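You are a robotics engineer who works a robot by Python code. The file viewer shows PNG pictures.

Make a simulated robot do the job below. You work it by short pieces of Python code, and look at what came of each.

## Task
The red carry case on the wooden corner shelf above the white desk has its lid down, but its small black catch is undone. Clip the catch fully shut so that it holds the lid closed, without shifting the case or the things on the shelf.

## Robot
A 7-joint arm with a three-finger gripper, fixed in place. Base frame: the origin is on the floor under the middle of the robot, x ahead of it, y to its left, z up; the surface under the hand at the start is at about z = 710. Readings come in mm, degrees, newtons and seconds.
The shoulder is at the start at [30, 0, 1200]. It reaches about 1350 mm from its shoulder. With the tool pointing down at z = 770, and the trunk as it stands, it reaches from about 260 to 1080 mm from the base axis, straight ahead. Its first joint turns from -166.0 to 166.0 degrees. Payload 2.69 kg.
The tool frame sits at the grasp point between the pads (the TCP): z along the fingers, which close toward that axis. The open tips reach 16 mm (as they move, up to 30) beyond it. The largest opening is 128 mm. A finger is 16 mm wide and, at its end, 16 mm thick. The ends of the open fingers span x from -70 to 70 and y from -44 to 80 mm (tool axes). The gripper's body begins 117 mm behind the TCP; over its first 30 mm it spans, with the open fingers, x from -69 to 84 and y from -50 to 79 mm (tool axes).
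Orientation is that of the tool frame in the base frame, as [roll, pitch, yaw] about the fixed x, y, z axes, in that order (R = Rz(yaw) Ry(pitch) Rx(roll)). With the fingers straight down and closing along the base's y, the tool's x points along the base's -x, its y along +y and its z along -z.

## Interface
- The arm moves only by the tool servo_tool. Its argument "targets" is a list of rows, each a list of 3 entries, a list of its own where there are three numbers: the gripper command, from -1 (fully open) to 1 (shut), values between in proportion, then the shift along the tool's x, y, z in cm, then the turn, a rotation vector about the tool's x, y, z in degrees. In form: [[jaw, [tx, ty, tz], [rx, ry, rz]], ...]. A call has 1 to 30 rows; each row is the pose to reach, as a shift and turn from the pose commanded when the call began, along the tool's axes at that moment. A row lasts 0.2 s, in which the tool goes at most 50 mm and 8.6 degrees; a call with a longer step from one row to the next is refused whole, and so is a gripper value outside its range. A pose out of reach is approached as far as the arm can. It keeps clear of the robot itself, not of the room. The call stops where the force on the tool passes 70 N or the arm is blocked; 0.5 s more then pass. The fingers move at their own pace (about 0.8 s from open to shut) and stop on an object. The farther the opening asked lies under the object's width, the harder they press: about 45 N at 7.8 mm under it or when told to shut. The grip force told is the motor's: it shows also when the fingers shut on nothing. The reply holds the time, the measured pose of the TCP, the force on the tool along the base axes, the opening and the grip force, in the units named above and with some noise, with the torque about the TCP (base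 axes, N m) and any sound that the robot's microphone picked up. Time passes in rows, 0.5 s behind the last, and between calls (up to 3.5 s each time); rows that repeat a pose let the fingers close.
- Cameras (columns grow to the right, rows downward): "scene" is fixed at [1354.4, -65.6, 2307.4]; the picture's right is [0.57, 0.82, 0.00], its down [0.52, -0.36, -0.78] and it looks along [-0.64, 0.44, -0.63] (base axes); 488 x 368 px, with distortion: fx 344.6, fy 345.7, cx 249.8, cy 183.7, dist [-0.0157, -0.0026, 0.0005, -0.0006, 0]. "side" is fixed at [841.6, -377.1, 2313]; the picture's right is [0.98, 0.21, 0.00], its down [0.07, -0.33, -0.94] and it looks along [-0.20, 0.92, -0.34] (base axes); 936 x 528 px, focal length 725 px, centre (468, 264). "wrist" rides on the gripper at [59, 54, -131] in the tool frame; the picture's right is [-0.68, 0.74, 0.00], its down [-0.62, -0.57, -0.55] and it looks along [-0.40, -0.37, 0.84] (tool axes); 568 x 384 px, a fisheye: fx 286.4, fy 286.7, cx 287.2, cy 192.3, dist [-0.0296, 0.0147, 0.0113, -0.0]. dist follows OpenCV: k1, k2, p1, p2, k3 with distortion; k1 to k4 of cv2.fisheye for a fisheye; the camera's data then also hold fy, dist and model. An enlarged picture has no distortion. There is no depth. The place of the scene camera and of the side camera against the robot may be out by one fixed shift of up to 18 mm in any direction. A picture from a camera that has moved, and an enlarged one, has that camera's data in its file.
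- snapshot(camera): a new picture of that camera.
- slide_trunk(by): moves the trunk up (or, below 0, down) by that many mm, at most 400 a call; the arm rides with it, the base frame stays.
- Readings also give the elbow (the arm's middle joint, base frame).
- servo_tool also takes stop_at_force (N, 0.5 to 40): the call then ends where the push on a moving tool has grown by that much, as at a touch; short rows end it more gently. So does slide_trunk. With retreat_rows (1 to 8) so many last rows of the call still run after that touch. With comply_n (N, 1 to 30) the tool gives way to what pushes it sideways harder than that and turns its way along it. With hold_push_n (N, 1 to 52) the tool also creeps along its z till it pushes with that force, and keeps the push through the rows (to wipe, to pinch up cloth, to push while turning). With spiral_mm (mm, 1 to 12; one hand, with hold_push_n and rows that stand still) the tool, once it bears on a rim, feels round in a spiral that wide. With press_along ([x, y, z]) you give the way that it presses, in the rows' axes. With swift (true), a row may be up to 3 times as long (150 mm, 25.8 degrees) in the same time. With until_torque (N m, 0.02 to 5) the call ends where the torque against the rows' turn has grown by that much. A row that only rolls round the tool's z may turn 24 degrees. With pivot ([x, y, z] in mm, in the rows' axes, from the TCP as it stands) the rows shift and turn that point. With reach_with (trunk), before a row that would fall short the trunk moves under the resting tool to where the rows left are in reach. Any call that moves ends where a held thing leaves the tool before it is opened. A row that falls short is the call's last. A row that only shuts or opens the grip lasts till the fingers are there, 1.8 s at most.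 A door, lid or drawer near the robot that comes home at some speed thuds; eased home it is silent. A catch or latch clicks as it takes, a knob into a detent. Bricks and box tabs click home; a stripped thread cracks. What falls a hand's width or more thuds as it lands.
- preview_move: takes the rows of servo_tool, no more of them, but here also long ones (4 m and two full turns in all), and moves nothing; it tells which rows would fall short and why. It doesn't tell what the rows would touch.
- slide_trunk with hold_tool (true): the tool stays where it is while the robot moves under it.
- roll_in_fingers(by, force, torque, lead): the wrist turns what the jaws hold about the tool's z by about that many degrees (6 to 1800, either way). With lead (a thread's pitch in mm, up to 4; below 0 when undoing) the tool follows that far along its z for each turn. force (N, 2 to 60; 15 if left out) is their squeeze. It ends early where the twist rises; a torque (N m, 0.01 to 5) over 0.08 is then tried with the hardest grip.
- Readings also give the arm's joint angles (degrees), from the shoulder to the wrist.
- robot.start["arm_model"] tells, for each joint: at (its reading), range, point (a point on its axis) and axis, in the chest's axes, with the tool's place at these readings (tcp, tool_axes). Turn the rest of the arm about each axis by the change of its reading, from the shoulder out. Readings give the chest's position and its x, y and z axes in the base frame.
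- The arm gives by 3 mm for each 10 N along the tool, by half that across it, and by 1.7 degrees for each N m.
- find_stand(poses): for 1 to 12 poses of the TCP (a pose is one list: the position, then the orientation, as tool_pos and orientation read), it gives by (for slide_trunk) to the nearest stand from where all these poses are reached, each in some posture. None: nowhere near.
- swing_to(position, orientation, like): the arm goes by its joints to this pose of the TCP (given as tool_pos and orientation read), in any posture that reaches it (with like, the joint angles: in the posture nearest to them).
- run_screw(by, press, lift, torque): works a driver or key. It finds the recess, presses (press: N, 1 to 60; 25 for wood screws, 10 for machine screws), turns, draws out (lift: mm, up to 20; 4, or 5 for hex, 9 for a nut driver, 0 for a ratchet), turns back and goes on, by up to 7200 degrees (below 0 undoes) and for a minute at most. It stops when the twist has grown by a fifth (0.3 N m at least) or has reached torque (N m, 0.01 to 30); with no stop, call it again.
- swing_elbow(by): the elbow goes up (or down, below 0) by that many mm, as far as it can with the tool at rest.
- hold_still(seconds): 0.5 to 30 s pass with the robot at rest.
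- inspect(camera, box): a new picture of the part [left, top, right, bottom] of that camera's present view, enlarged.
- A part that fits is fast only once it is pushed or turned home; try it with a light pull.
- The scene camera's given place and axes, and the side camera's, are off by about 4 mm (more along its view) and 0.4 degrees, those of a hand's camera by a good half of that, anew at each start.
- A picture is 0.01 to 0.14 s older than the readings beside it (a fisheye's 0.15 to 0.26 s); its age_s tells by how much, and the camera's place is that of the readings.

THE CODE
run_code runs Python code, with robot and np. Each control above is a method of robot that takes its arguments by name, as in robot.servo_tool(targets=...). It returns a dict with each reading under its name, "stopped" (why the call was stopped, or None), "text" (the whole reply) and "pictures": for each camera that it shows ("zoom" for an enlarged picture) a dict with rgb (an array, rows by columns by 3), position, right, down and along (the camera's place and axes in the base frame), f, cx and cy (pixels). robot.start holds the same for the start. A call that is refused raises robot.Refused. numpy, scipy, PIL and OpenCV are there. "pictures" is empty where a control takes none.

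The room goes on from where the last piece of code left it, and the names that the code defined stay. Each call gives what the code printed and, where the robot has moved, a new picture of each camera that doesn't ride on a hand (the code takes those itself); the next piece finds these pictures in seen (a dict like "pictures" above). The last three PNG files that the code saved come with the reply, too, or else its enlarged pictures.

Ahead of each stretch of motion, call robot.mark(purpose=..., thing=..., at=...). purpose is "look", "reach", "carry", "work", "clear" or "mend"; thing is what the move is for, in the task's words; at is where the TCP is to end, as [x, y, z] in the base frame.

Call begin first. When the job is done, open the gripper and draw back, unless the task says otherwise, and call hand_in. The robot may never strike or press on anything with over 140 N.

Request:
begin()

```text
The code runs in /workdir/runs/start0.
t: 0.0
tool_pos: [764.0, -76.4, 1402.9]
orientation: [180.0, -0.1, -179.9]
wrist_force: [0.3, 0.5, 1.3]
torque: [-0.01, 0.04, 0.01]
finger_gap: 128.2
gripper_force: 0.2
joint angles: [5.9, 15.1, 9.6, 72.0, 0.0, 83.3, -5.9]
elbow: [255.0, -22.6, 1698.3]
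trunk travel left (down, up): [-147.0, 203.0]
chest position: [-1.0, 1.0, 1199.8]
chest axes: [[1.0, 0.0, -0.0001], [0.0, 1.0, 0.0], [0.0001, 0.0, 1.0]]
at 0 s; pictures: scene, side
```

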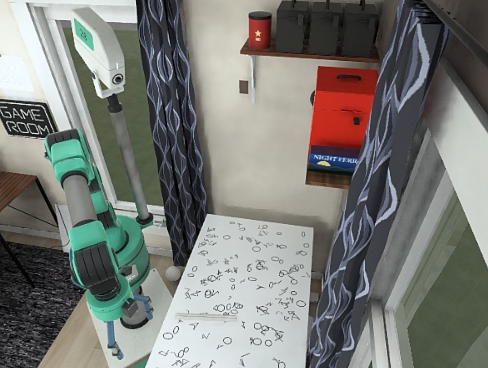

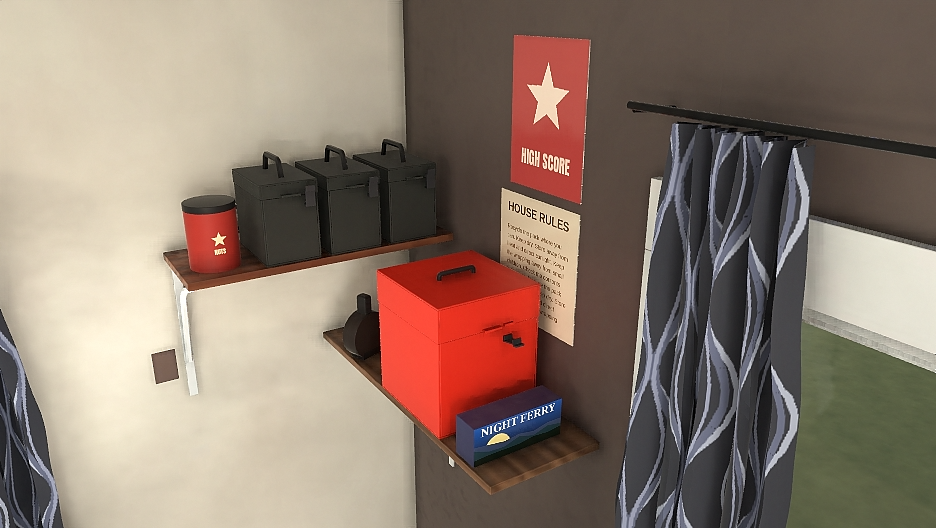

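```python
from PIL import Image
import json
print({k:v for k,v in robot.start.items() if k not in('pictures',)})
r1=robot.inspect(camera="side", box=[470,305,550,365])
r2=robot.inspect(camera="scene", box=[330,95,380,135])
r3=robot.inspect(camera="side", box=[310,220,630,510])
for i,r in enumerate([r1,r2,r3]):
    p=r['pictures']['zoom']; print({k:v for k,v in p.items() if k!='rgb'}, p['rgb'].shape)
    Image.fromarray(p['rgb']).save(f'z{i}.png')
```

```text
{'stopped': None, 'text': 't: 0.0\ntool_pos: [764.0, -76.4, 1402.9]\norientation: [180.0, -0.1, -179.9]\nwrist_force: [0.3, 0.5, 1.3]\ntorque: [-0.01, 0.04, 0.01]\nfinger_gap: 128.2\ngripper_force: 0.2\njoint angles: [5.9, 15.1, 9.6, 72.0, 0.0, 83.3, -5.9]\nelbow: [255.0, -22.6, 1698.3]\ntrunk travel left (down, up): [-147.0, 203.0]\nchest position: [-1.0, 1.0, 1199.8]\nchest axes: [[1.0, 0.0, -0.0001], [0.0, 1.0, 0.0], [0.0001, 0.0, 1.0]]', 't': 0.0, 'tool_pos': [764.0, -76.4, 1402.9], 'orientation': [180.0, -0.1, -179.9], 'wrist_force': [0.3, 0.5, 1.3], 'torque': [-0.01, 0.04, 0.01], 'finger_gap': 128.2, 'gripper_force': 0.2, 'joint angles': [5.9, 15.1, 9.6, 72.0, 0.0, 83.3, -5.9], 'elbow': [255.0, -22.6, 1698.3], 'trunk travel left (down, up)': [-147.0, 203.0], 'chest position': [-1.0, 1.0, 1199.8], 'chest axes': [[1.0, 0.0, -0.0001], [0.0, 1.0, 0.0], [0.0001, 0.0, 1.0]], 'arm_model': {'at': [5.93, 15.06, 9.57, 72.05, 0.0, 83.32, -5.93], 'range': [[-164.0, 164.0], [-84.0, 118.0], [-26.0, 95.0], [2.0, 147.0], [-164.0, 164.0], [-115.0, 115.0], [-172.0, 172.0]], 'point': [[29.9, 0.0, -177.7], [29.9, 0.0, 0.3], [101.1, -7.4, 266.4], [256.0, -23.5, 498.2], [422.0, -40.7, 524.0], [763.8, -76.2, 483.8], [763.8, -76.2, 413.8]], 'axis': [[0.0001, 0.0, -1.0], [0.1032, 0.9947, 0.0], [0.1032, 0.9947, 0.0], [0.1032, 0.9947, 0.0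], [0.9879, -0.1025, -0.1161], [0.1032, 0.9947, 0.0], [0.0002, 0.0, -1.0]], 'slides': [False, False, False, False, False, False, False], 'tcp': [763.9, -76.2, 203.8], 'tool_axes': [[-1.0, 0.0, -0.0002], [0.0, 1.0, 0.0], [0.0002, 0.0, -1.0]]}}
{'position': array([ 841.6, -377.1, 2313. ]), 'right': array([0.978 , 0.2087, 0.    ]), 'down': array([ 0.071 , -0.3327, -0.9404]), 'along': array([-0.1962,  0.9197, -0.3402]), 'f': 6382.9, 'cx': 98.4, 'cy': -360.8, 'age_s': 0.058} (528, 936, 3)
{'position': array([1354.4,  -65.6, 2307.4]), 'right': array([0.5678, 0.8232, 0.    ]), 'down': array([ 0.5166, -0.3564, -0.7785]), 'along': array([-0.6409,  0.4421, -0.6276]), 'f': 3190.1, 'cx': -733.6, 'cy': 822.2, 'age_s': 0.07} (372, 488, 3)
{'position': array([ 841.6, -377.1, 2313. ]), 'right': array([0.978 , 0.2087, 0.    ]), 'down': array([ 0.071 , -0.3327, -0.9404]), 'along': array([-0.1962,  0.9197, -0.3402]), 'f': 1320.6, 'cx': 464.4, 'cy': 80.1, 'age_s': 0.058} (528, 936, 3)
at 0 s; pictures: z0.png, z1.png, z2.png
```

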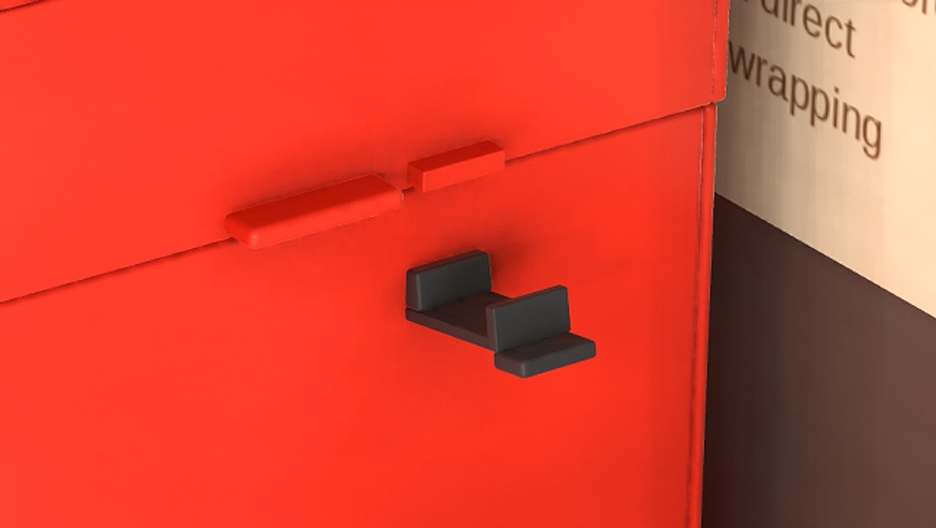

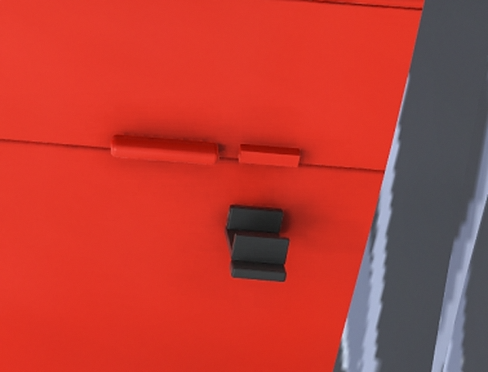

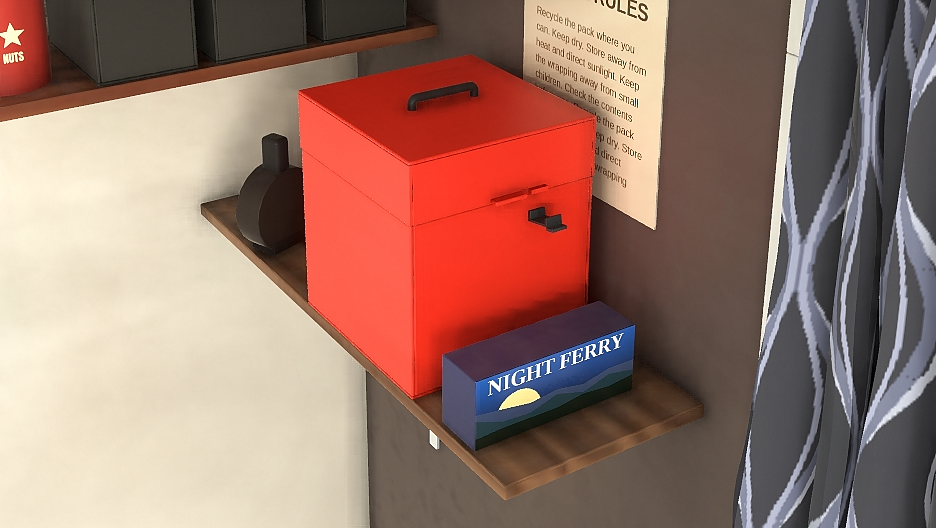

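```python
Z0,Z1,Z2=[r['pictures']['zoom'] for r in (r1,r2,r3)]
r4=robot.inspect(camera="scene", box=[270,55,440,200]); Z3=r4['pictures']['zoom']
Image.fromarray(Z3['rgb']).resize((976,744 if Z3['rgb'].shape[0]==372 else Z3['rgb'].shape[0]*2),Image.LANCZOS).save('a.png')
print({k:v for k,v in Z3.items() if k!='rgb'},Z3['rgb'].shape)
Image.fromarray(Z1['rgb']).crop((200,120,330,300)).resize((780,1080),Image.BICUBIC).save('b.png')
w=robot.snapshot(camera='wrist')['pictures']['wrist']; print({k:v for k,v in w.items() if k!='rgb'})
Image.fromarray(w['rgb']).save('c.png')
```

```text
{'position': array([1354.4,  -65.6, 2307.4]), 'right': array([0.5678, 0.8232, 0.    ]), 'down': array([ 0.5166, -0.3564, -0.7785]), 'along': array([-0.6409,  0.4421, -0.6276]), 'f': 880.3, 'cx': -27.1, 'cy': 330.7, 'age_s': 0.07} (372, 488, 3)
{'position': array([ 705.1,  -22.1, 1533.7]), 'right': array([6.765e-01, 7.365e-01, 3.000e-04]), 'down': array([ 0.6148, -0.5648,  0.5505]), 'along': array([ 0.4056, -0.3721, -0.8349]), 'f': 286.4, 'cx': 287.2, 'cy': 192.3, 'fy': 286.7, 'dist': array([-0.0296,  0.0147,  0.0113, -0.    ]), 'model': 'fisheye', 'age_s': 0.237}
at 0 s; pictures: a.png, b.png, c.png
```

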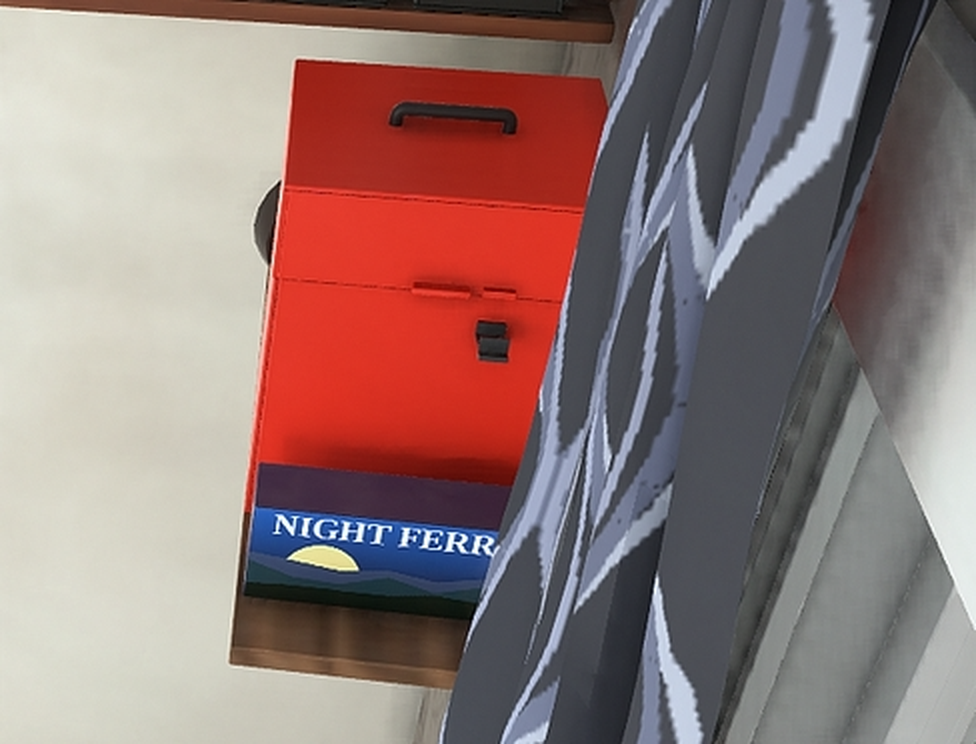

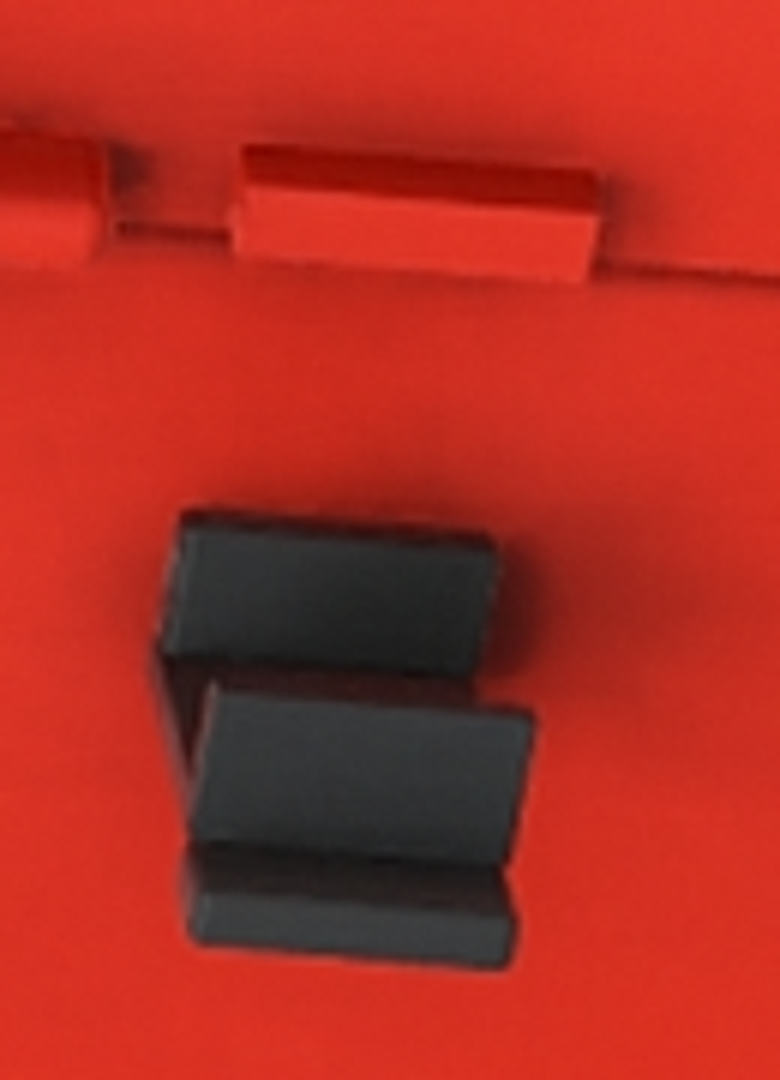

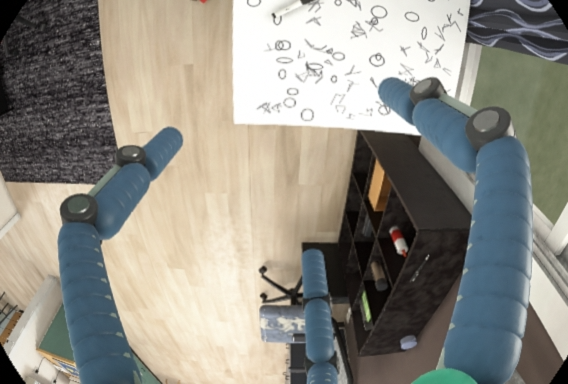

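```python
def ray(P,u,v):
    d=P['along']+P['right']*(u-P['cx'])/P['f']+P['down']*(v-P['cy'])/P.get('fy',P['f'])
    return np.array(P['position'],float),d/np.linalg.norm(d)
def tri(*rs):
    A=np.zeros((3,3));b=np.zeros(3)
    for o,d in rs:
        M=np.eye(3)-np.outer(d,d);A+=M;b+=M@o
    p=np.linalg.solve(A,b)
    return p,[round(float(np.linalg.norm(np.cross(p-o,d))),1) for o,d in rs]
np.set_printoptions(precision=1,suppress=True)
def B(u,v): return ray(Z1,200+u/6,120+v/6)
def A_(u,v): return ray(Z3,u/2,v/2)
pts={
'keeper top front L':(ray(Z0,422,171),B(243,182)),
'keeper top front R':(ray(Z0,504,149),B(598,210)),
'keeper bot front L':(ray(Z0,423,193),B(235,253)),
'keeper bot front R':(ray(Z0,505,170),B(590,281)),
'keeper top back L':(ray(Z0,408,161),B(246,145)),
'keeper top back R':(ray(Z0,490,140),B(598,170)),
'base top front L':(ray(Z0,417,273),B(182,524)),
'base top front R':(ray(Z0,490,254),B(498,546)),
'hook top L':(ray(Z0,494,307),B(215,692)),
'hook top R':(ray(Z0,568,287),B(535,715)),
'hook bot L':(ray(Z0,498,351),B(192,842)),
'hook bot R':(ray(Z0,570,331),B(508,865)),
'tip top L':(ray(Z0,523,363),B(195,885)),
'tip top R':(ray(Z0,596,342),B(518,910)),
'tip bot L':(ray(Z0,524,379),B(192,943)),
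'tip bot R':(ray(Z0,596,357),B(512,968)),
'lid top FL':(ray(Z2,409,164),A_(284,188)),
'lid top BL':(ray(Z2,299,90),A_(296,59)),
'lid top BR':(ray(Z2,470,54),A_(601,78)),
'lid seam FL':(ray(Z2,411,226),A_(274,277)),
'ferry top front L':(ray(Z2,475,381),A_(254,506)),
'ferry top back L':(ray(Z2,442,355),A_(260,463)),
'ferry bot front L':(ray(Z2,475,451),A_(245,595)),
'shelf corner':(ray(Z2,505,487),A_(231,648)),
}
X={}
for k,rs in pts.items():
    X[k],e=tri(*rs);print(k,X[k],e)
```

```text
keeper top front L [ 645.2  879.8 1733.5] [3.1, 3.1]
keeper top front R [ 660.8  895.5 1733.4] [3.3, 3.3]
keeper bot front L [ 645.4  880.2 1728.3] [3.3, 3.3]
keeper bot front R [ 661.1  896.  1728.2] [3.4, 3.4]
keeper top back L [ 641.3  884.5 1733.3] [3.0, 3.0]
keeper top back R [ 657.1  899.8 1733.3] [3.3, 3.3]
base top front L [ 644.1  882.4 1707.7] [3.2, 3.2]
base top front R [ 658.   896.8 1707.4] [3.6, 3.6]
hook top L [ 664.2  862.6 1710.7] [3.0, 3.0]
hook top R [ 678.2  876.5 1710.7] [3.3, 3.3]
hook bot L [ 665.3  861.9 1700.6] [3.0, 3.0]
hook bot R [ 679.   876.2 1700.3] [3.3, 3.3]
tip top L [ 671.8  854.3 1702.5] [3.4, 3.4]
tip top R [ 685.6  869.  1702.1] [3.6, 3.6]
tip bot L [ 672.   855.  1698.2] [3.3, 3.3]
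tip bot R [ 685.6  869.7 1697.9] [3.4, 3.4]
lid top FL [ 538.5  780.7 1795.7] [2.8, 2.8]
lid top BL [ 365.8  954.9 1797.4] [3.2, 3.2]
lid top BR [ 527.5 1126.9 1795. ] [3.5, 3.5]
lid seam FL [ 539.4  780.9 1728.4] [3.2, 3.2]
ferry top front L [ 620.6  705.9 1606. ] [2.7, 2.7]
ferry top back L [ 577.2  751.8 1602.1] [3.1, 3.1]
ferry bot front L [ 620.   709.2 1524.3] [3.5, 3.5]
shelf corner [ 659.2  660.8 1522.5] [2.8, 2.8]
at 0 s; pictures: none, as the robot has not moved
```

```python
from scipy.spatial.transform import Rotation as Rot
a=np.radians(45.8); U=np.array([np.cos(a),np.sin(a),0]); N=np.array([np.sin(a),-np.cos(a),0]); Zv=np.array([0,0,1.])
O=(X['keeper top back L']+X['keeper top back R'])/2; O[2]=0
def cf(p): p=np.array(p)-O; return np.array([p@U,p@N,p[2]])
def bf(u,n,z): return O+u*U+n*N+z*Zv
for k in X: print(k,cf(X[k]))
S=robot.start['pictures']['side']; SC=robot.start['pictures']['scene']
def hitz(r,z): o,d=r; return o+d*(z-o[2])/d[2]
def hitu(r,u): o,d=r; return o+d*(u-(o-O)@U)/(d@U)
print('shelf right corner',cf(hitz(ray(Z2,704,404),1522.5)))
print('ferry top right',cf(hitz(ray(Z2,635,323),1604)),cf(hitz(ray(Z2,598,301),1604)))
for u in (0,40,80): print(u,'curtain edge',cf(hitu(ray(S,645,320),u)),cf(hitu(ray(S,630,105),u)),cf(hitu(ray(S,805,320),u)), cf(hitu(A_(555,300),u)))
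r=robot.inspect(camera="scene", box=[40,220,220,368]); Image.fromarray(r['pictures']['zoom']['rgb']).resize((976,744),Image.LANCZOS).save('a.png')
def toolR(alpha,tilt,roll):
    al,ti=np.radians([alpha,tilt])
    d=(U*np.cos(al)-N*np.sin(al))*np.cos(ti)-Zv*np.sin(ti)
    x=-U*np.sin(al)-N*np.cos(al); y=np.cross(d,x)
    return np.c_[x,y,d]@Rot.from_euler('z',roll,degrees=True).as_matrix()
def eul(R): return Rot.from_matrix(R).as_euler('xyz',degrees=True)
def mat(e): return Rot.from_euler('xyz',e,degrees=True).as_matrix()
p0=np.array(robot.start['tool_pos']);R0=mat(robot.start['orientation'])
def row(j,p,R,pc,Rc): return [j,list(map(float,Rc.T@(p-pc)/10)),list(map(float,Rot.from_matrix(Rc.T@R).as_rotvec(degrees=True)))]
for al in (45,55):
  for roll in (-45,75):
    R=toolR(al,10,roll); p=bf(0,39,1680)-R[:,2]*22
    print(al,roll,eul(R),np.degrees(Rot.from_matrix(R0.T@R).magnitude()))
    print(robot.preview_move(targets=[row(1,p-R[:,2]*150,R,p0,R0),row(1,p,R,p0,R0),row(1,p+60*Zv-20*N,R,p0,R0)])['text'])
    print(robot.find_stand(poses=[list(map(float,p))+list(map(float,eul(R)))])['text'])
```

```text
keeper top front L [ -11.6    5.7 1733.5]
keeper top front R [  10.5    6.  1733.4]
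keeper bot front L [ -11.2    5.6 1728.3]
keeper bot front R [  11.     5.8 1728.2]
keeper top back L [ -11.    -0.3 1733.3]
keeper top back R [  11.     0.3 1733.3]
base top front L [ -10.6    3.1 1707.7]
base top front R [   9.5    3.1 1707.4]
hook top L [ -10.8   31.4 1710.7]
hook top R [   9.    31.7 1710.7]
hook bot L [ -10.5   32.7 1700.6]
hook bot R [   9.3   32.5 1700.3]
tip top L [ -11.3   42.6 1702.5]
tip top R [   8.8   42.2 1702.1]
tip bot L [ -10.7   42.3 1698.2]
tip bot R [   9.3   41.8 1697.9]
lid top FL [-157.1   -1.6 1795.7]
lid top BL [-152.6 -246.9 1797.4]
lid top BR [  83.4 -251.  1795. ]
lid seam FL [-156.3   -1.1 1728.4]
ferry top front L [-153.5  109.4 1606. ]
ferry top back L [-150.8   46.2 1602.1]
ferry bot front L [-151.6  106.6 1524.3]
shelf corner [-158.9  168.5 1522.5]
shelf right corner [  92.5  175.8 1522.5]
ferry top right [  46.5  113.7 1604. ] [  43.7   56.1 1604. ]
0 curtain edge [   0.   341.4 1862.5] [   0.   278.  2174.3] [  -0.   587.5 1954.9] [  -0.   195.  1826.9]
40 curtain edge [  40.   306.2 1839.3] [  40.   239.6 2167.1] [  40.   565.  1936.4] [  40.    -5.7 1728.3]
80 curtain edge [  80.   271.1 1816. ] [  80.   201.2 2160. ] [  80.   542.6 1918. ] [  80.  -206.4 1629.8]
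45 -45 [ 104.    44.1 -169.3] 90.2249930817266
every row is in reach
by: 200.0
45 75 [124.3 -72.  147.9] 104.68713550228864
every row is in reach
by: 200.0
55 -45 [ 104.    44.1 -159.3] 94.75723363646098
would fall short: row 3 (row 3: the arm is stretched; short by 35.0 mm and 0.0 degrees; the last pose is in reach with the trunk moved by 50.0 mm; with reach_with the robot looks for a place from which the rows are in reach)
by: 200.0
55 75 [124.3 -72.  157.9] 99.07370993886902
would fall short: row 3 (row 3: the arm is stretched; short by 32.0 mm and 0.0 degrees; the last pose is in reach with the trunk moved by 50.0 mm; with reach_with the robot looks for a place from which the rows are in reach)
by: 200.0
at 0 s; pictures: scene, side, a.png
```

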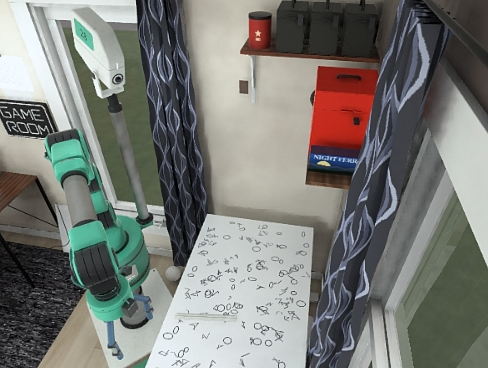

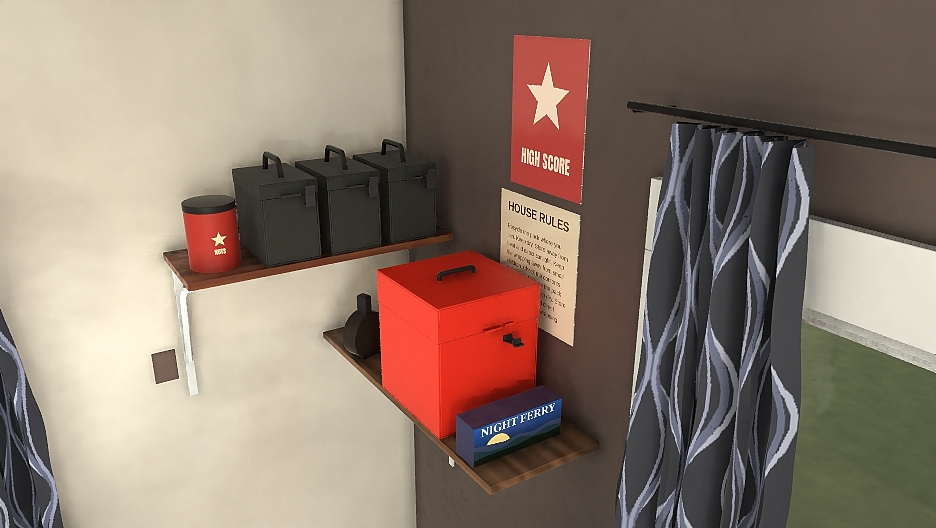

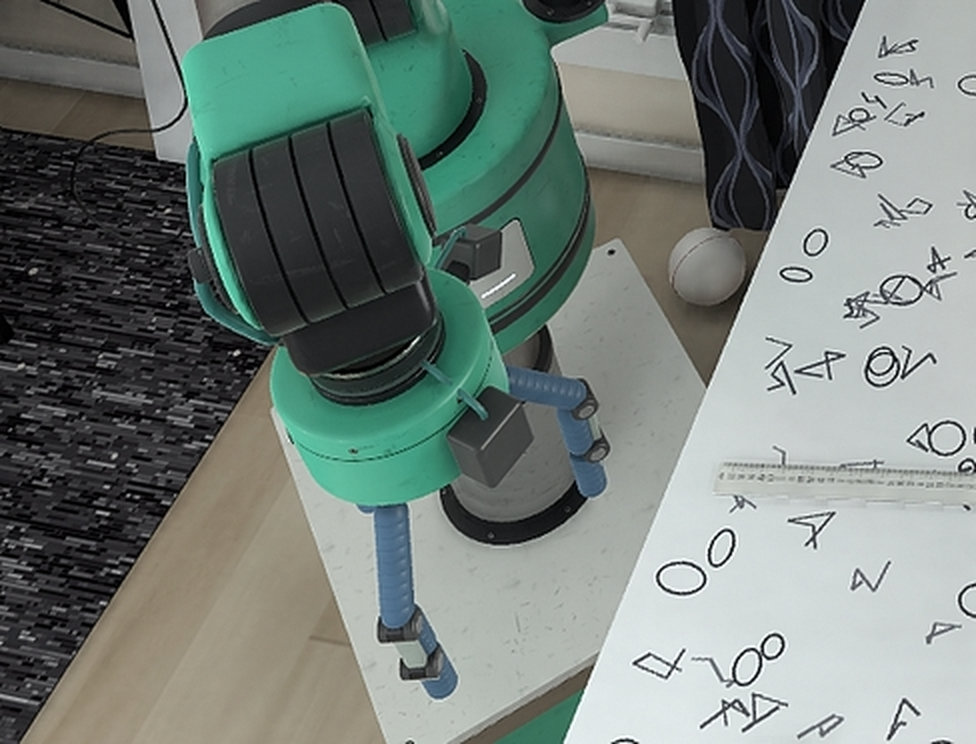

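```python
RW=toolR(45,10,-45); D=RW[:,2]
p_pre=bf(4,44,1674)-D*(22+95)
print(p_pre,cf(p_pre))
robot.mark(purpose="reach",thing="black catch of the red carry case",at=list(map(float,p_pre)))
r=robot.slide_trunk(by=180); print(r['text'])
pc=np.array(r['tool_pos']);Rc=mat(r['orientation'])
rv=Rot.from_matrix(Rc.T@RW).as_rotvec()
n=28; rows=[]
for i in range(1,n+1):
    s=0.5-0.5*np.cos(np.pi*i/n); s2=0.5-0.5*np.cos(np.pi*min(1,i/(n-3)))
    rows.append(row(1.0 if i>6 else -1.0,pc+(p_pre-pc)*s,Rc@Rot.from_rotvec(rv*s2).as_matrix(),pc,Rc))
pv=robot.preview_move(targets=rows)['text'];print(pv)
if 'every row is in reach' in pv:
    r=robot.servo_tool(targets=rows); print(r['text'])
    rs=robot.snapshot(camera='wrist');W1=rs['pictures']['wrist']; Image.fromarray(W1['rgb']).resize((1136,768),Image.LANCZOS).save('a.png')
```

```text
[ 685.1  749.1 1694.3] [ -77.5  125.5 1694.3]
t: 2.8
tool_pos: [764.2, -75.5, 1582.6]
orientation: [180.0, -0.1, -179.9]
wrist_force: [0.0, 0.3, -0.9]
torque: [-0.01, -0.02, -0.01]
finger_gap: 128.2
gripper_force: 0.0
joint angles: [5.9, 15.3, 9.2, 72.2, 0.0, 83.4, -5.9]
elbow: [258.6, -22.3, 1876.9]
trunk travel left (down, up): [-327.0, 23.0]
chest position: [1.4, -0.7, 1378.3]
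chest axes: [[1.0, 0.0, -0.0001], [0.0, 1.0, 0.0], [0.0001, 0.0, 1.0]]
every row is in reach
t: 8.7
tool_pos: [685.2, 747.9, 1693.6]
orientation: [104.1, 44.3, -169.3]
wrist_force: [0.0, -1.1, -0.1]
torque: [-0.02, -0.03, 0.0]
finger_gap: 2.2
gripper_force: 44.8
joint angles: [-35.7, 20.4, 19.1, 64.4, 87.6, 53.8, -55.2]
elbow: [280.3, 176.8, 1821.1]
joints allow a turn about the tool's z of: [230.0, -120.0]
trunk travel left (down, up): [-327.0, 23.0]
chest position: [1.3, -0.7, 1378.4]
chest axes: [[1.0, 0.0, -0.0001], [0.0, 1.0, 0.0], [0.0001, 0.0, 1.0]]
at 9 s; pictures: scene, side, a.png
```

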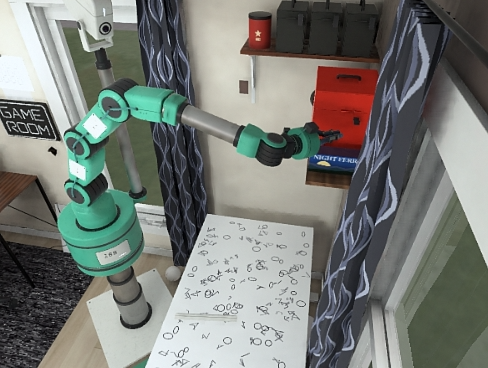

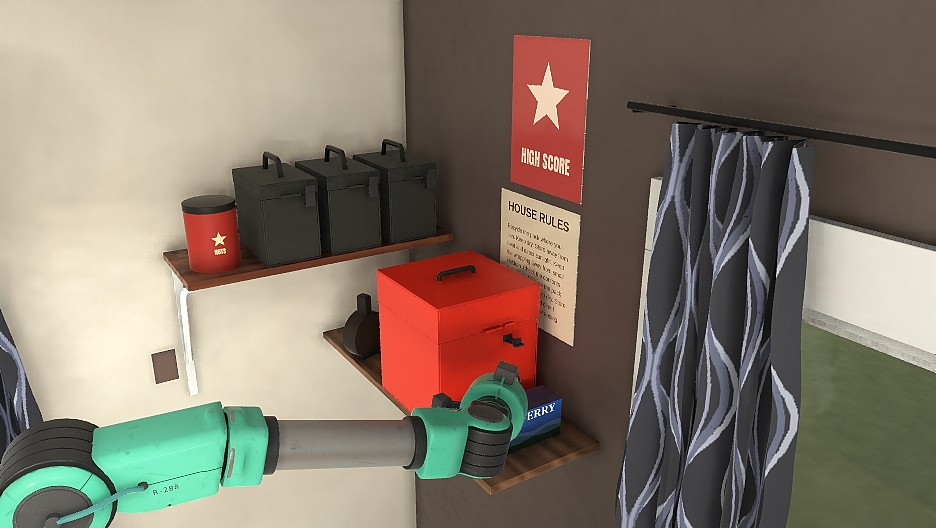

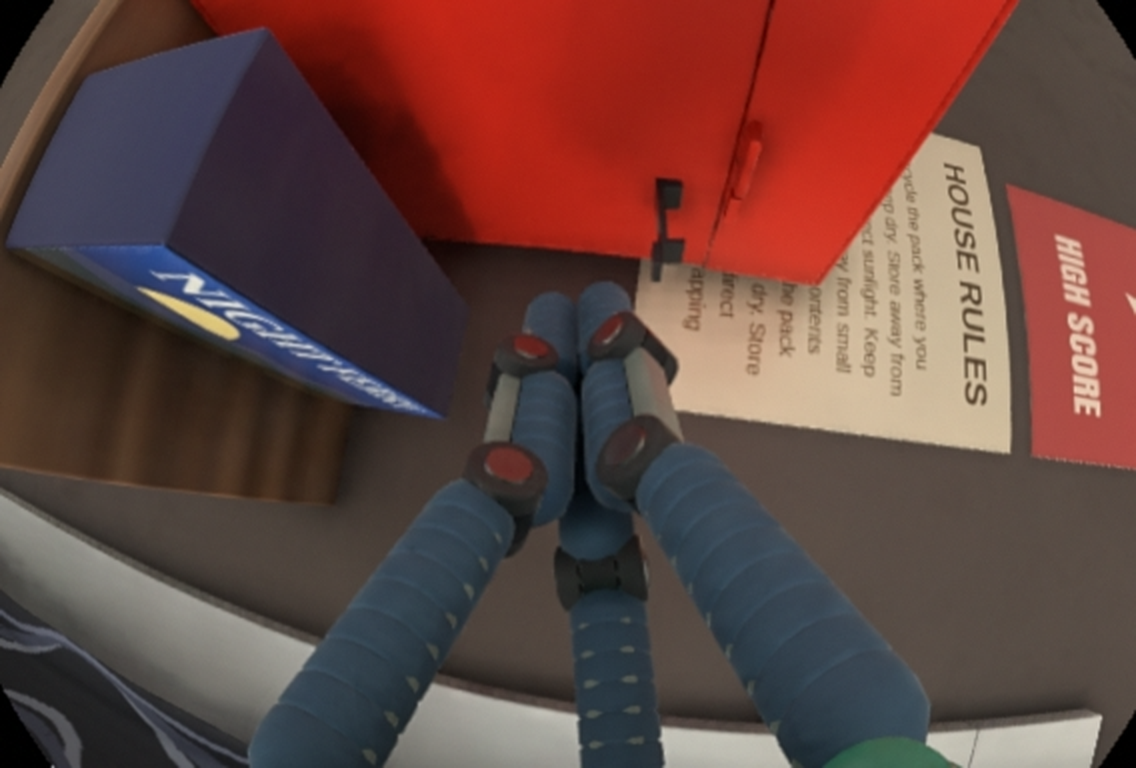

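```python
pose1=(np.array(r['tool_pos']),mat(r['orientation']))
ra=robot.inspect(camera='wrist',box=[290,55,410,150]); WA=ra['pictures']['zoom']
rb=robot.inspect(camera='wrist',box=[225,125,355,225]); WB=rb['pictures']['zoom']
rc=robot.inspect(camera='scene',box=[295,100,370,160]); SA=rc['pictures']['zoom']
for nme,P in zip('abc',(WA,WB,SA)):
    print({k:(v.tolist() if hasattr(v,'tolist') else v) for k,v in P.items() if k!='rgb'},P['rgb'].shape)
    im=Image.fromarray(P['rgb']); im.resize((im.width*2,im.height*2),Image.BICUBIC).save(nme+'.png')
print(ra['text'])
```

```text
{'position': [607.7, 618.5, 1714.6], 'right': [-0.0488, 0.1741, 0.9835], 'down': [0.8404, -0.5248, 0.1346], 'along': [0.5397, 0.8332, -0.1206], 'f': 1145.9, 'cx': -11.6, 'cy': 692.5, 'age_s': 0.249} (568, 568, 3)
{'position': [607.7, 618.5, 1714.6], 'right': [-0.0488, 0.1741, 0.9835], 'down': [0.8404, -0.5248, 0.1346], 'along': [0.5397, 0.8332, -0.1206], 'f': 1202.1, 'cx': 271.2, 'cy': 360.5, 'age_s': 0.249} (568, 568, 3)
{'position': [1354.4, -65.6, 2307.4], 'right': [0.5678, 0.8232, 0.0], 'down': [0.5166, -0.3564, -0.7785], 'along': [-0.6409, 0.4421, -0.6276], 'f': 2134.1, 'cx': -269.9, 'cy': 518.9, 'age_s': 0.049} (372, 488, 3)
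4.00 times; it has an f, cx and cy of its own
at 9 s; pictures: a.png, b.png, c.png
```

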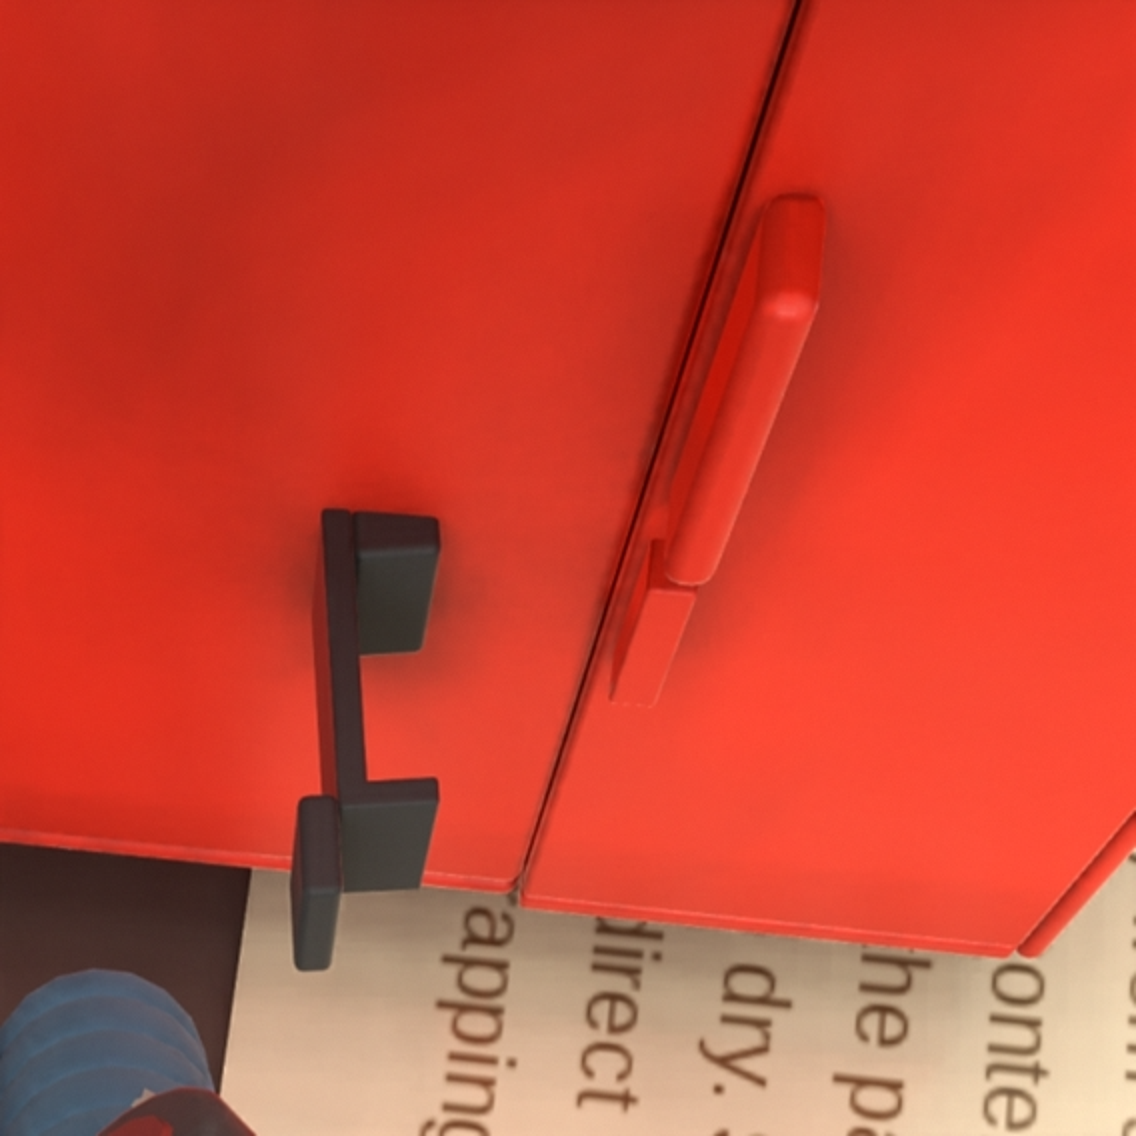

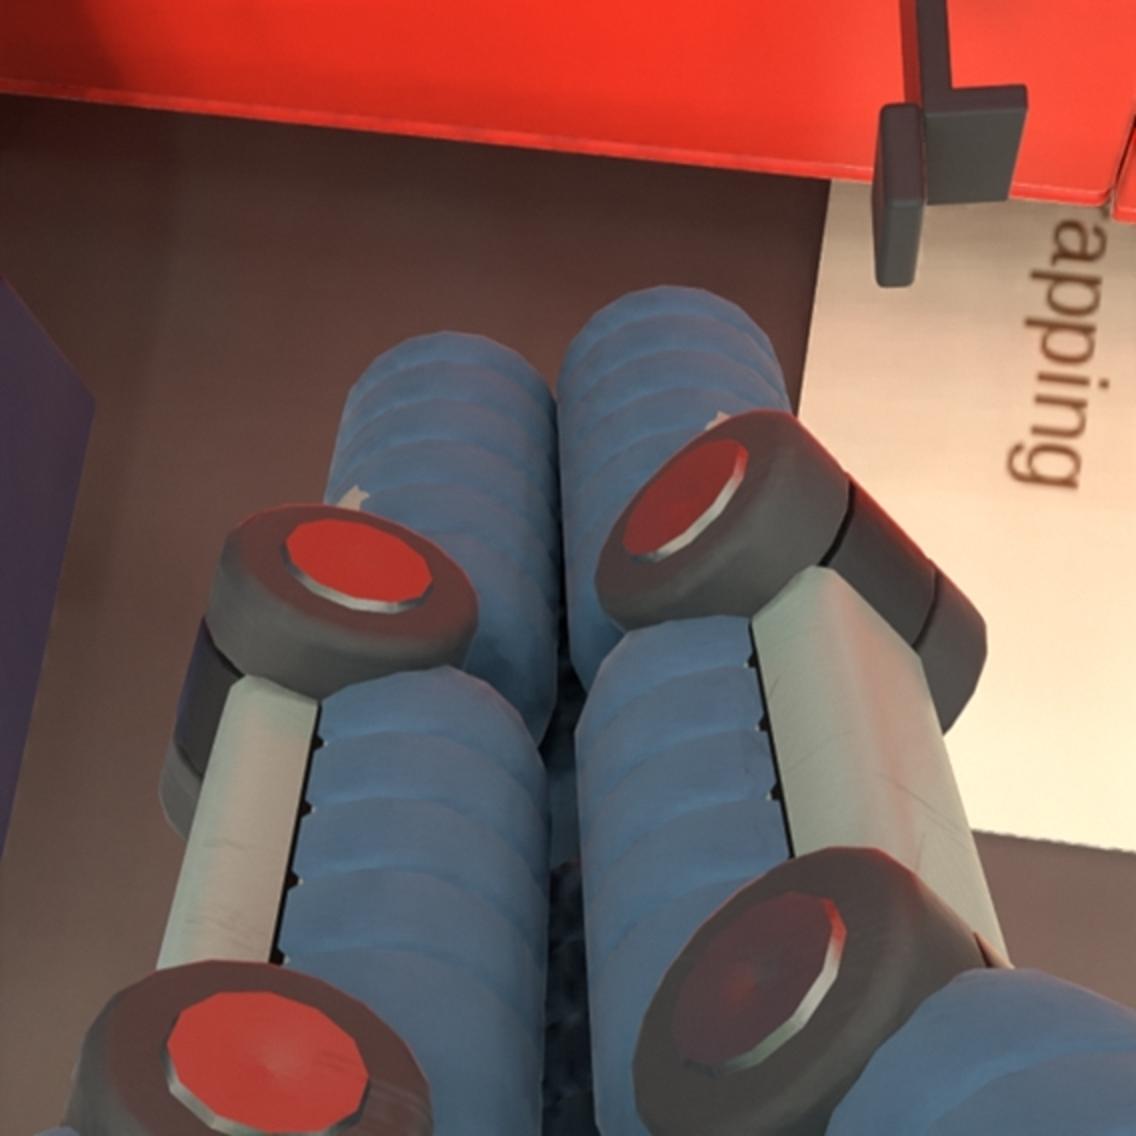

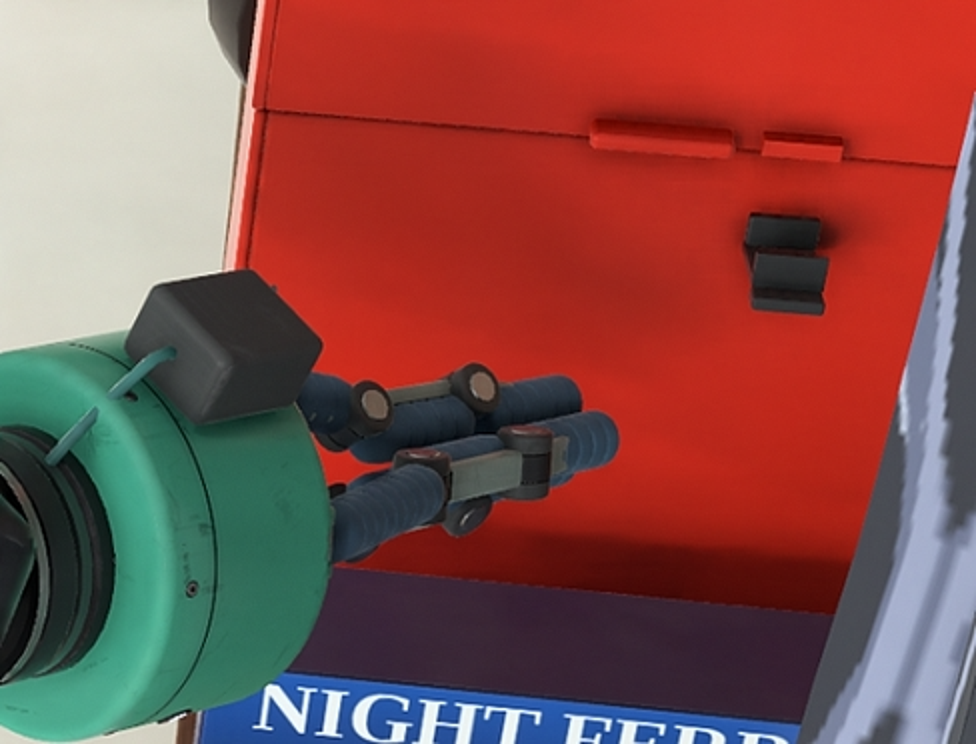

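```python
import cv2
from scipy.optimize import least_squares
def fray(P,u,v):
    K=np.array([[P['f'],0,P['cx']],[0,P['fy'],P['cy']],[0,0,1]])
    x,y=cv2.fisheye.undistortPoints(np.array([[[u,v]]],float),K,np.array(P['dist'],float))[0,0]
    d=P['along']+P['right']*x+P['down']*y
    return np.array(P['position'],float),d/np.linalg.norm(d)
h=lambda P,u,v: ray(P,u/2-.25,v/2-.25)
fw=lambda u,v: fray(W1,u/2-.25,v/2-.25)
wr={'keeper top front L':h(WA,697,591),'keeper bot front L':h(WA,649,587),'keeper bot front R':h(WA,611,701),'keeper top front R':h(WA,656,705),
'base top front L':h(WA,440,546),'base top front R':h(WA,422,650),'hook top L':h(WA,438,796),'hook top R':h(WA,419,888),'hook bot L':h(WA,343,804),
'tip top L':h(WA,340,891),'tip bot L':h(WA,303,893),'tip top R':h(WA,328,968),'tip bot R':h(WA,296,969),
'ferry top front L':fw(165,244),'ferry top back L':fw(268,28),'ferry bot front L':fw(6,245)}
def res(T): return np.concatenate([np.cross(X[k]+T-o,d) for k,(o,d) in wr.items()])
sol=least_squares(res,np.zeros(3));T=sol.x;print('T',T,T@U,T@N,np.linalg.norm(sol.fun.reshape(-1,3),axis=1))
# fingertip spheres
p1,R1=pose1
for nm,ang,(u,v),(us,vs) in (('A',90,(670,402),(562,396)),('C',-30,(447,444),(None,None))):
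    o,d=h(WB,u,v); ot=R1.T@(o-p1); dt=R1.T@d
    ax=(np.array([9.2*np.cos(np.radians(ang)),9.2*np.sin(np.radians(ang)),0]),np.array([0,0,1.]))
    print(nm,tri((ot,dt),ax),ot,'by size',ot+dt*8*WB['f']*2/113)
for nm,ang,(u,v) in (('A',90,(560,398)),('B',210,(593,437))):
    o,d=h(SA,u,v); o=o+T; ot=R1.T@(o-p1); dt=R1.T@d
    ax=(np.array([9.2*np.cos(np.radians(ang)),9.2*np.sin(np.radians(ang)),0]),np.array([0,0,1.]))
    print('scene',nm,tri((ot,dt),ax))
```

```text
T [ 16.6 -12.9  14.1] 2.32639996956984 20.835096876063986 [0.1 0.4 0.6 0.4 0.6 0.1 0.8 0.3 0.5 0.7 0.2 0.3 0.8 0.9 1.2 0.9]
A (array([-1.1, 10.8, 19.4]), [1.9, 1.9]) [  57.    55.  -130.1] by size [-3.6 11.4 22.9]
C (array([ 6.5, -3.3, 21.5]), [2.0, 2.0]) [  57.    55.  -130.1] by size [ 5.  -2.  21.7]
scene A (array([-0.7, 12.5, 33.6]), [3.4, 3.4])
scene B (array([-8.5, -1.6, 32.1]), [3.0, 3.0])
at 9 s; pictures: none, as the robot has not moved
```

```python
def fing(ang,z=22): return np.array([9.2*np.cos(np.radians(ang)),9.2*np.sin(np.radians(ang)),z])
def corr(rays,pts):
    return np.mean([ (p-o)-d*((p-o)@d) for (o,d),p in zip(rays,pts)],axis=0)
cw=corr([h(WB,670,402),h(WB,447,444)],[p1+R1@fing(90),p1+R1@fing(-30)])
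cs=corr([h(SA,556,401),h(SA,592,438)],[p1+R1@fing(90),p1+R1@fing(210)])
print(cw,cs)
Y={}
for k,(o,d) in wr.items():
    o2,d2=pts[k][1]
    Y[k],e=tri((o+cw,d),(o2+cs,d2)); print(k,cf(Y[k]),e,cf(Y[k])-cf(X[k]))
rc=robot.inspect(camera='scene',box=[318,122,348,146]); SB=rc['pictures']['zoom']
im=Image.fromarray(SB['rgb']).resize((976,744),Image.BICUBIC)
from PIL import ImageDraw
def proj(P,p,c=0):
    v=p-(P['position']+c); z=v@P['along']; return np.array([P['cx']+P['f']*(v@P['right'])/z,P['cy']+P['f']*(v@P['down'])/z]),P['f']/z
dr=ImageDraw.Draw(im)
for an in (90,210,-30):
    q,s=proj(SB,p1+R1@fing(an),cs); q=q*2+.5; s*=16
    dr.ellipse([q[0]-s,q[1]-s,q[0]+s,q[1]+s],outline='yellow')
im.save('a.png')
```

```text
[-0.4 -0.4 -4. ] [ 2.7 -1.4 -4.9]
keeper top front L [ -14.    29.5 1742.6] [0.3, 0.3] [-2.4 23.8  9.1]
keeper bot front L [ -13.7   29.4 1737.8] [0.5, 0.5] [-2.5 23.8  9.6]
keeper bot front R [   8.1   29.9 1738. ] [0.5, 0.5] [-2.9 24.1  9.7]
keeper top front R [   7.7   30.  1742.8] [0.4, 0.4] [-2.9 24.1  9.4]
base top front L [ -12.8   26.3 1717. ] [0.3, 0.3] [-2.3 23.2  9.3]
base top front R [   6.8   26.6 1717.2] [0.2, 0.2] [-2.6 23.5  9.8]
hook top L [ -13.1   53.8 1719.9] [0.5, 0.5] [-2.3 22.5  9.2]
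hook top R [   6.4   54.6 1720.2] [0.3, 0.3] [-2.6 22.9  9.5]
hook bot L [ -12.9   55.7 1710.5] [0.7, 0.7] [-2.5 23.1  9.9]
tip top L [ -13.5   64.9 1711.8] [0.2, 0.2] [-2.2 22.3  9.4]
tip bot L [ -13.    65.4 1708.2] [0.3, 0.3] [-2.3 23.1  9.9]
tip top R [   6.2   64.8 1711.8] [0.1, 0.1] [-2.5 22.6  9.8]
tip bot R [   6.5   65.3 1708.3] [0.4, 0.4] [-2.8 23.6 10.4]
ferry top front L [-152.5  129.8 1616.3] [0.7, 0.7] [ 0.9 20.4 10.4]
ferry top back L [-150.2   70.3 1614.4] [0.4, 0.4] [ 0.6 24.1 12.3]
ferry bot front L [-151.3  128.7 1537.5] [0.3, 0.3] [ 0.3 22.1 13.2]
at 9 s; pictures: a.png
```

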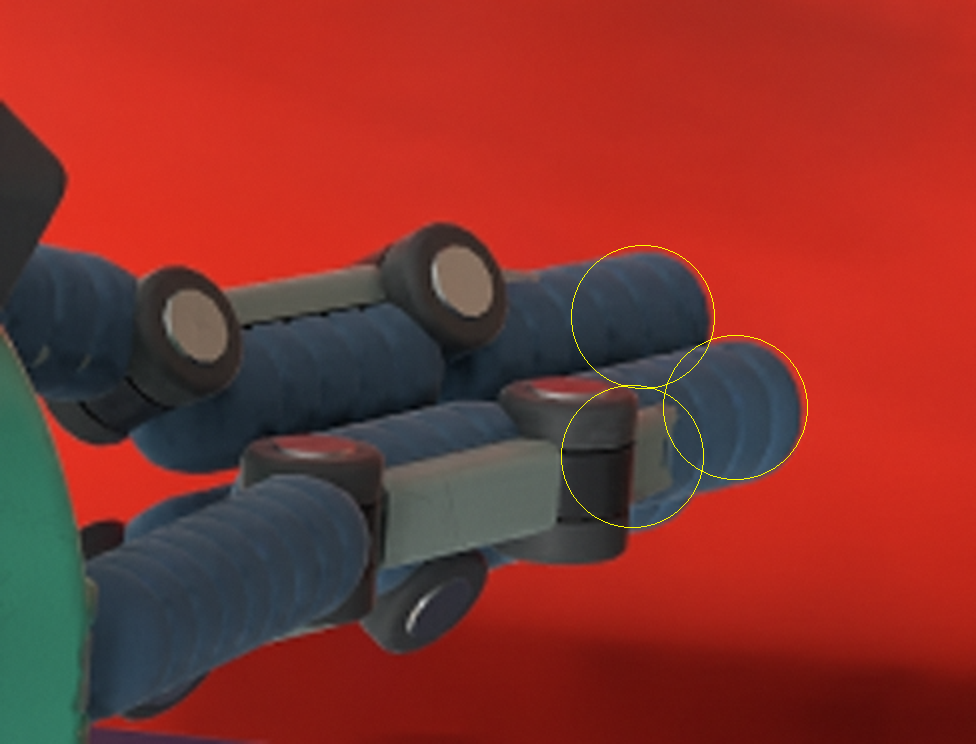

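```python
prof={'plate root outer':(323,509),'plate root inner':(351,510),'leg back top':(438,518),'leg front top':(440,546),'leg front bot':(357,552),
'hook inner root':(367,782),'hook inner end':(437,778),'hook outer end':(438,796),'hook outer root':(343,804),'tab root outer':(299,798),'tab tip outer':(303,893),'tab tip inner':(340,891),
'keeper back top':(668,541),'keeper back bot':(652,541),'keeper front top':(697,591),'keeper front bot':(649,587)}
for k,(u,v) in prof.items():
    o,d=h(WA,u,v); print(k,cf(hitu((o+cw,d),-13.9 if 'keeper' in k else -13))[1:])
```

```text
plate root outer [  23.2 1705.1]
plate root inner [  23.1 1707.9]
leg back top [  23.1 1716.7]
leg front top [  26.2 1717.3]
leg front bot [  27.7 1709.1]
hook inner root [  52.8 1713.2]
hook inner end [  51.6 1720. ]
hook outer end [  53.5 1720.3]
hook outer root [  55.4 1711.1]
tab root outer [  55.2 1706.8]
tab tip outer [  65.2 1708.4]
tab tip inner [  64.6 1712. ]
keeper back top [  24.  1739.6]
keeper back bot [  24.1 1738. ]
keeper front top [  29.2 1742.9]
keeper front bot [  29.2 1738.2]
at 9 s; pictures: none, as the robot has not moved
```

```python
Hn,Hz,uc=24.5,1716.0,-3.2
def tipc(th,s=34,t=21.9):
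    th=np.radians(th); return bf(uc,Hn+s*np.sin(th)+t*np.cos(th),Hz+s*np.cos(th)-t*np.sin(th))
offA=R1@fing(90)
goal=tipc(81,35,29.5)-offA
print(cf(goal),cf(p1))
robot.mark(purpose="reach",thing="black catch of the red carry case",at=list(map(float,goal)))
n=9
rows=[row(1.0,p1+(goal-p1)*(0.5-0.5*np.cos(np.pi*i/n)),R1,p1,R1) for i in range(1,n+1)]
r=robot.servo_tool(targets=rows);print(r['text'])
def look(r):
    global WZ,SZ
    WZ=robot.inspect(camera='wrist',box=[265,70,405,190])['pictures']['zoom']
    SZ=robot.inspect(camera='scene',box=[330,95,380,135])['pictures']['zoom']
    for nme,P in zip('ab',(WZ,SZ)):
        im=Image.fromarray(P['rgb']); im.resize((im.width*2,im.height*2),Image.BICUBIC).save(nme+'.png')
    print('tip A',cf(np.array(r['tool_pos'])+mat(r['orientation'])@fing(90)))
look(r)
```

```text
[ -14.7   84.4 1689.8] [ -78.3  126.4 1693.6]
t: 11.1
tool_pos: [700.2, 823.9, 1691.0]
orientation: [104.1, 44.3, -169.3]
wrist_force: [-0.1, -0.6, 0.2]
torque: [0.01, -0.04, -0.04]
finger_gap: 2.2
gripper_force: 44.3
joint angles: [-39.1, 28.9, 15.7, 55.5, 85.2, 50.6, -50.1]
elbow: [307.7, 226.7, 1785.0]
joints allow a turn about the tool's z of: [220.0, -130.0]
trunk travel left (down, up): [-327.0, 23.0]
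chest position: [1.4, -0.5, 1378.4]
chest axes: [[1.0, 0.0, -0.0001], [0.0, 1.0, -0.0001], [0.0001, 0.0001, 1.0]]
tip A [  -1.9   63.4 1693.6]
at 11 s; pictures: scene, side, a.png, b.png
```

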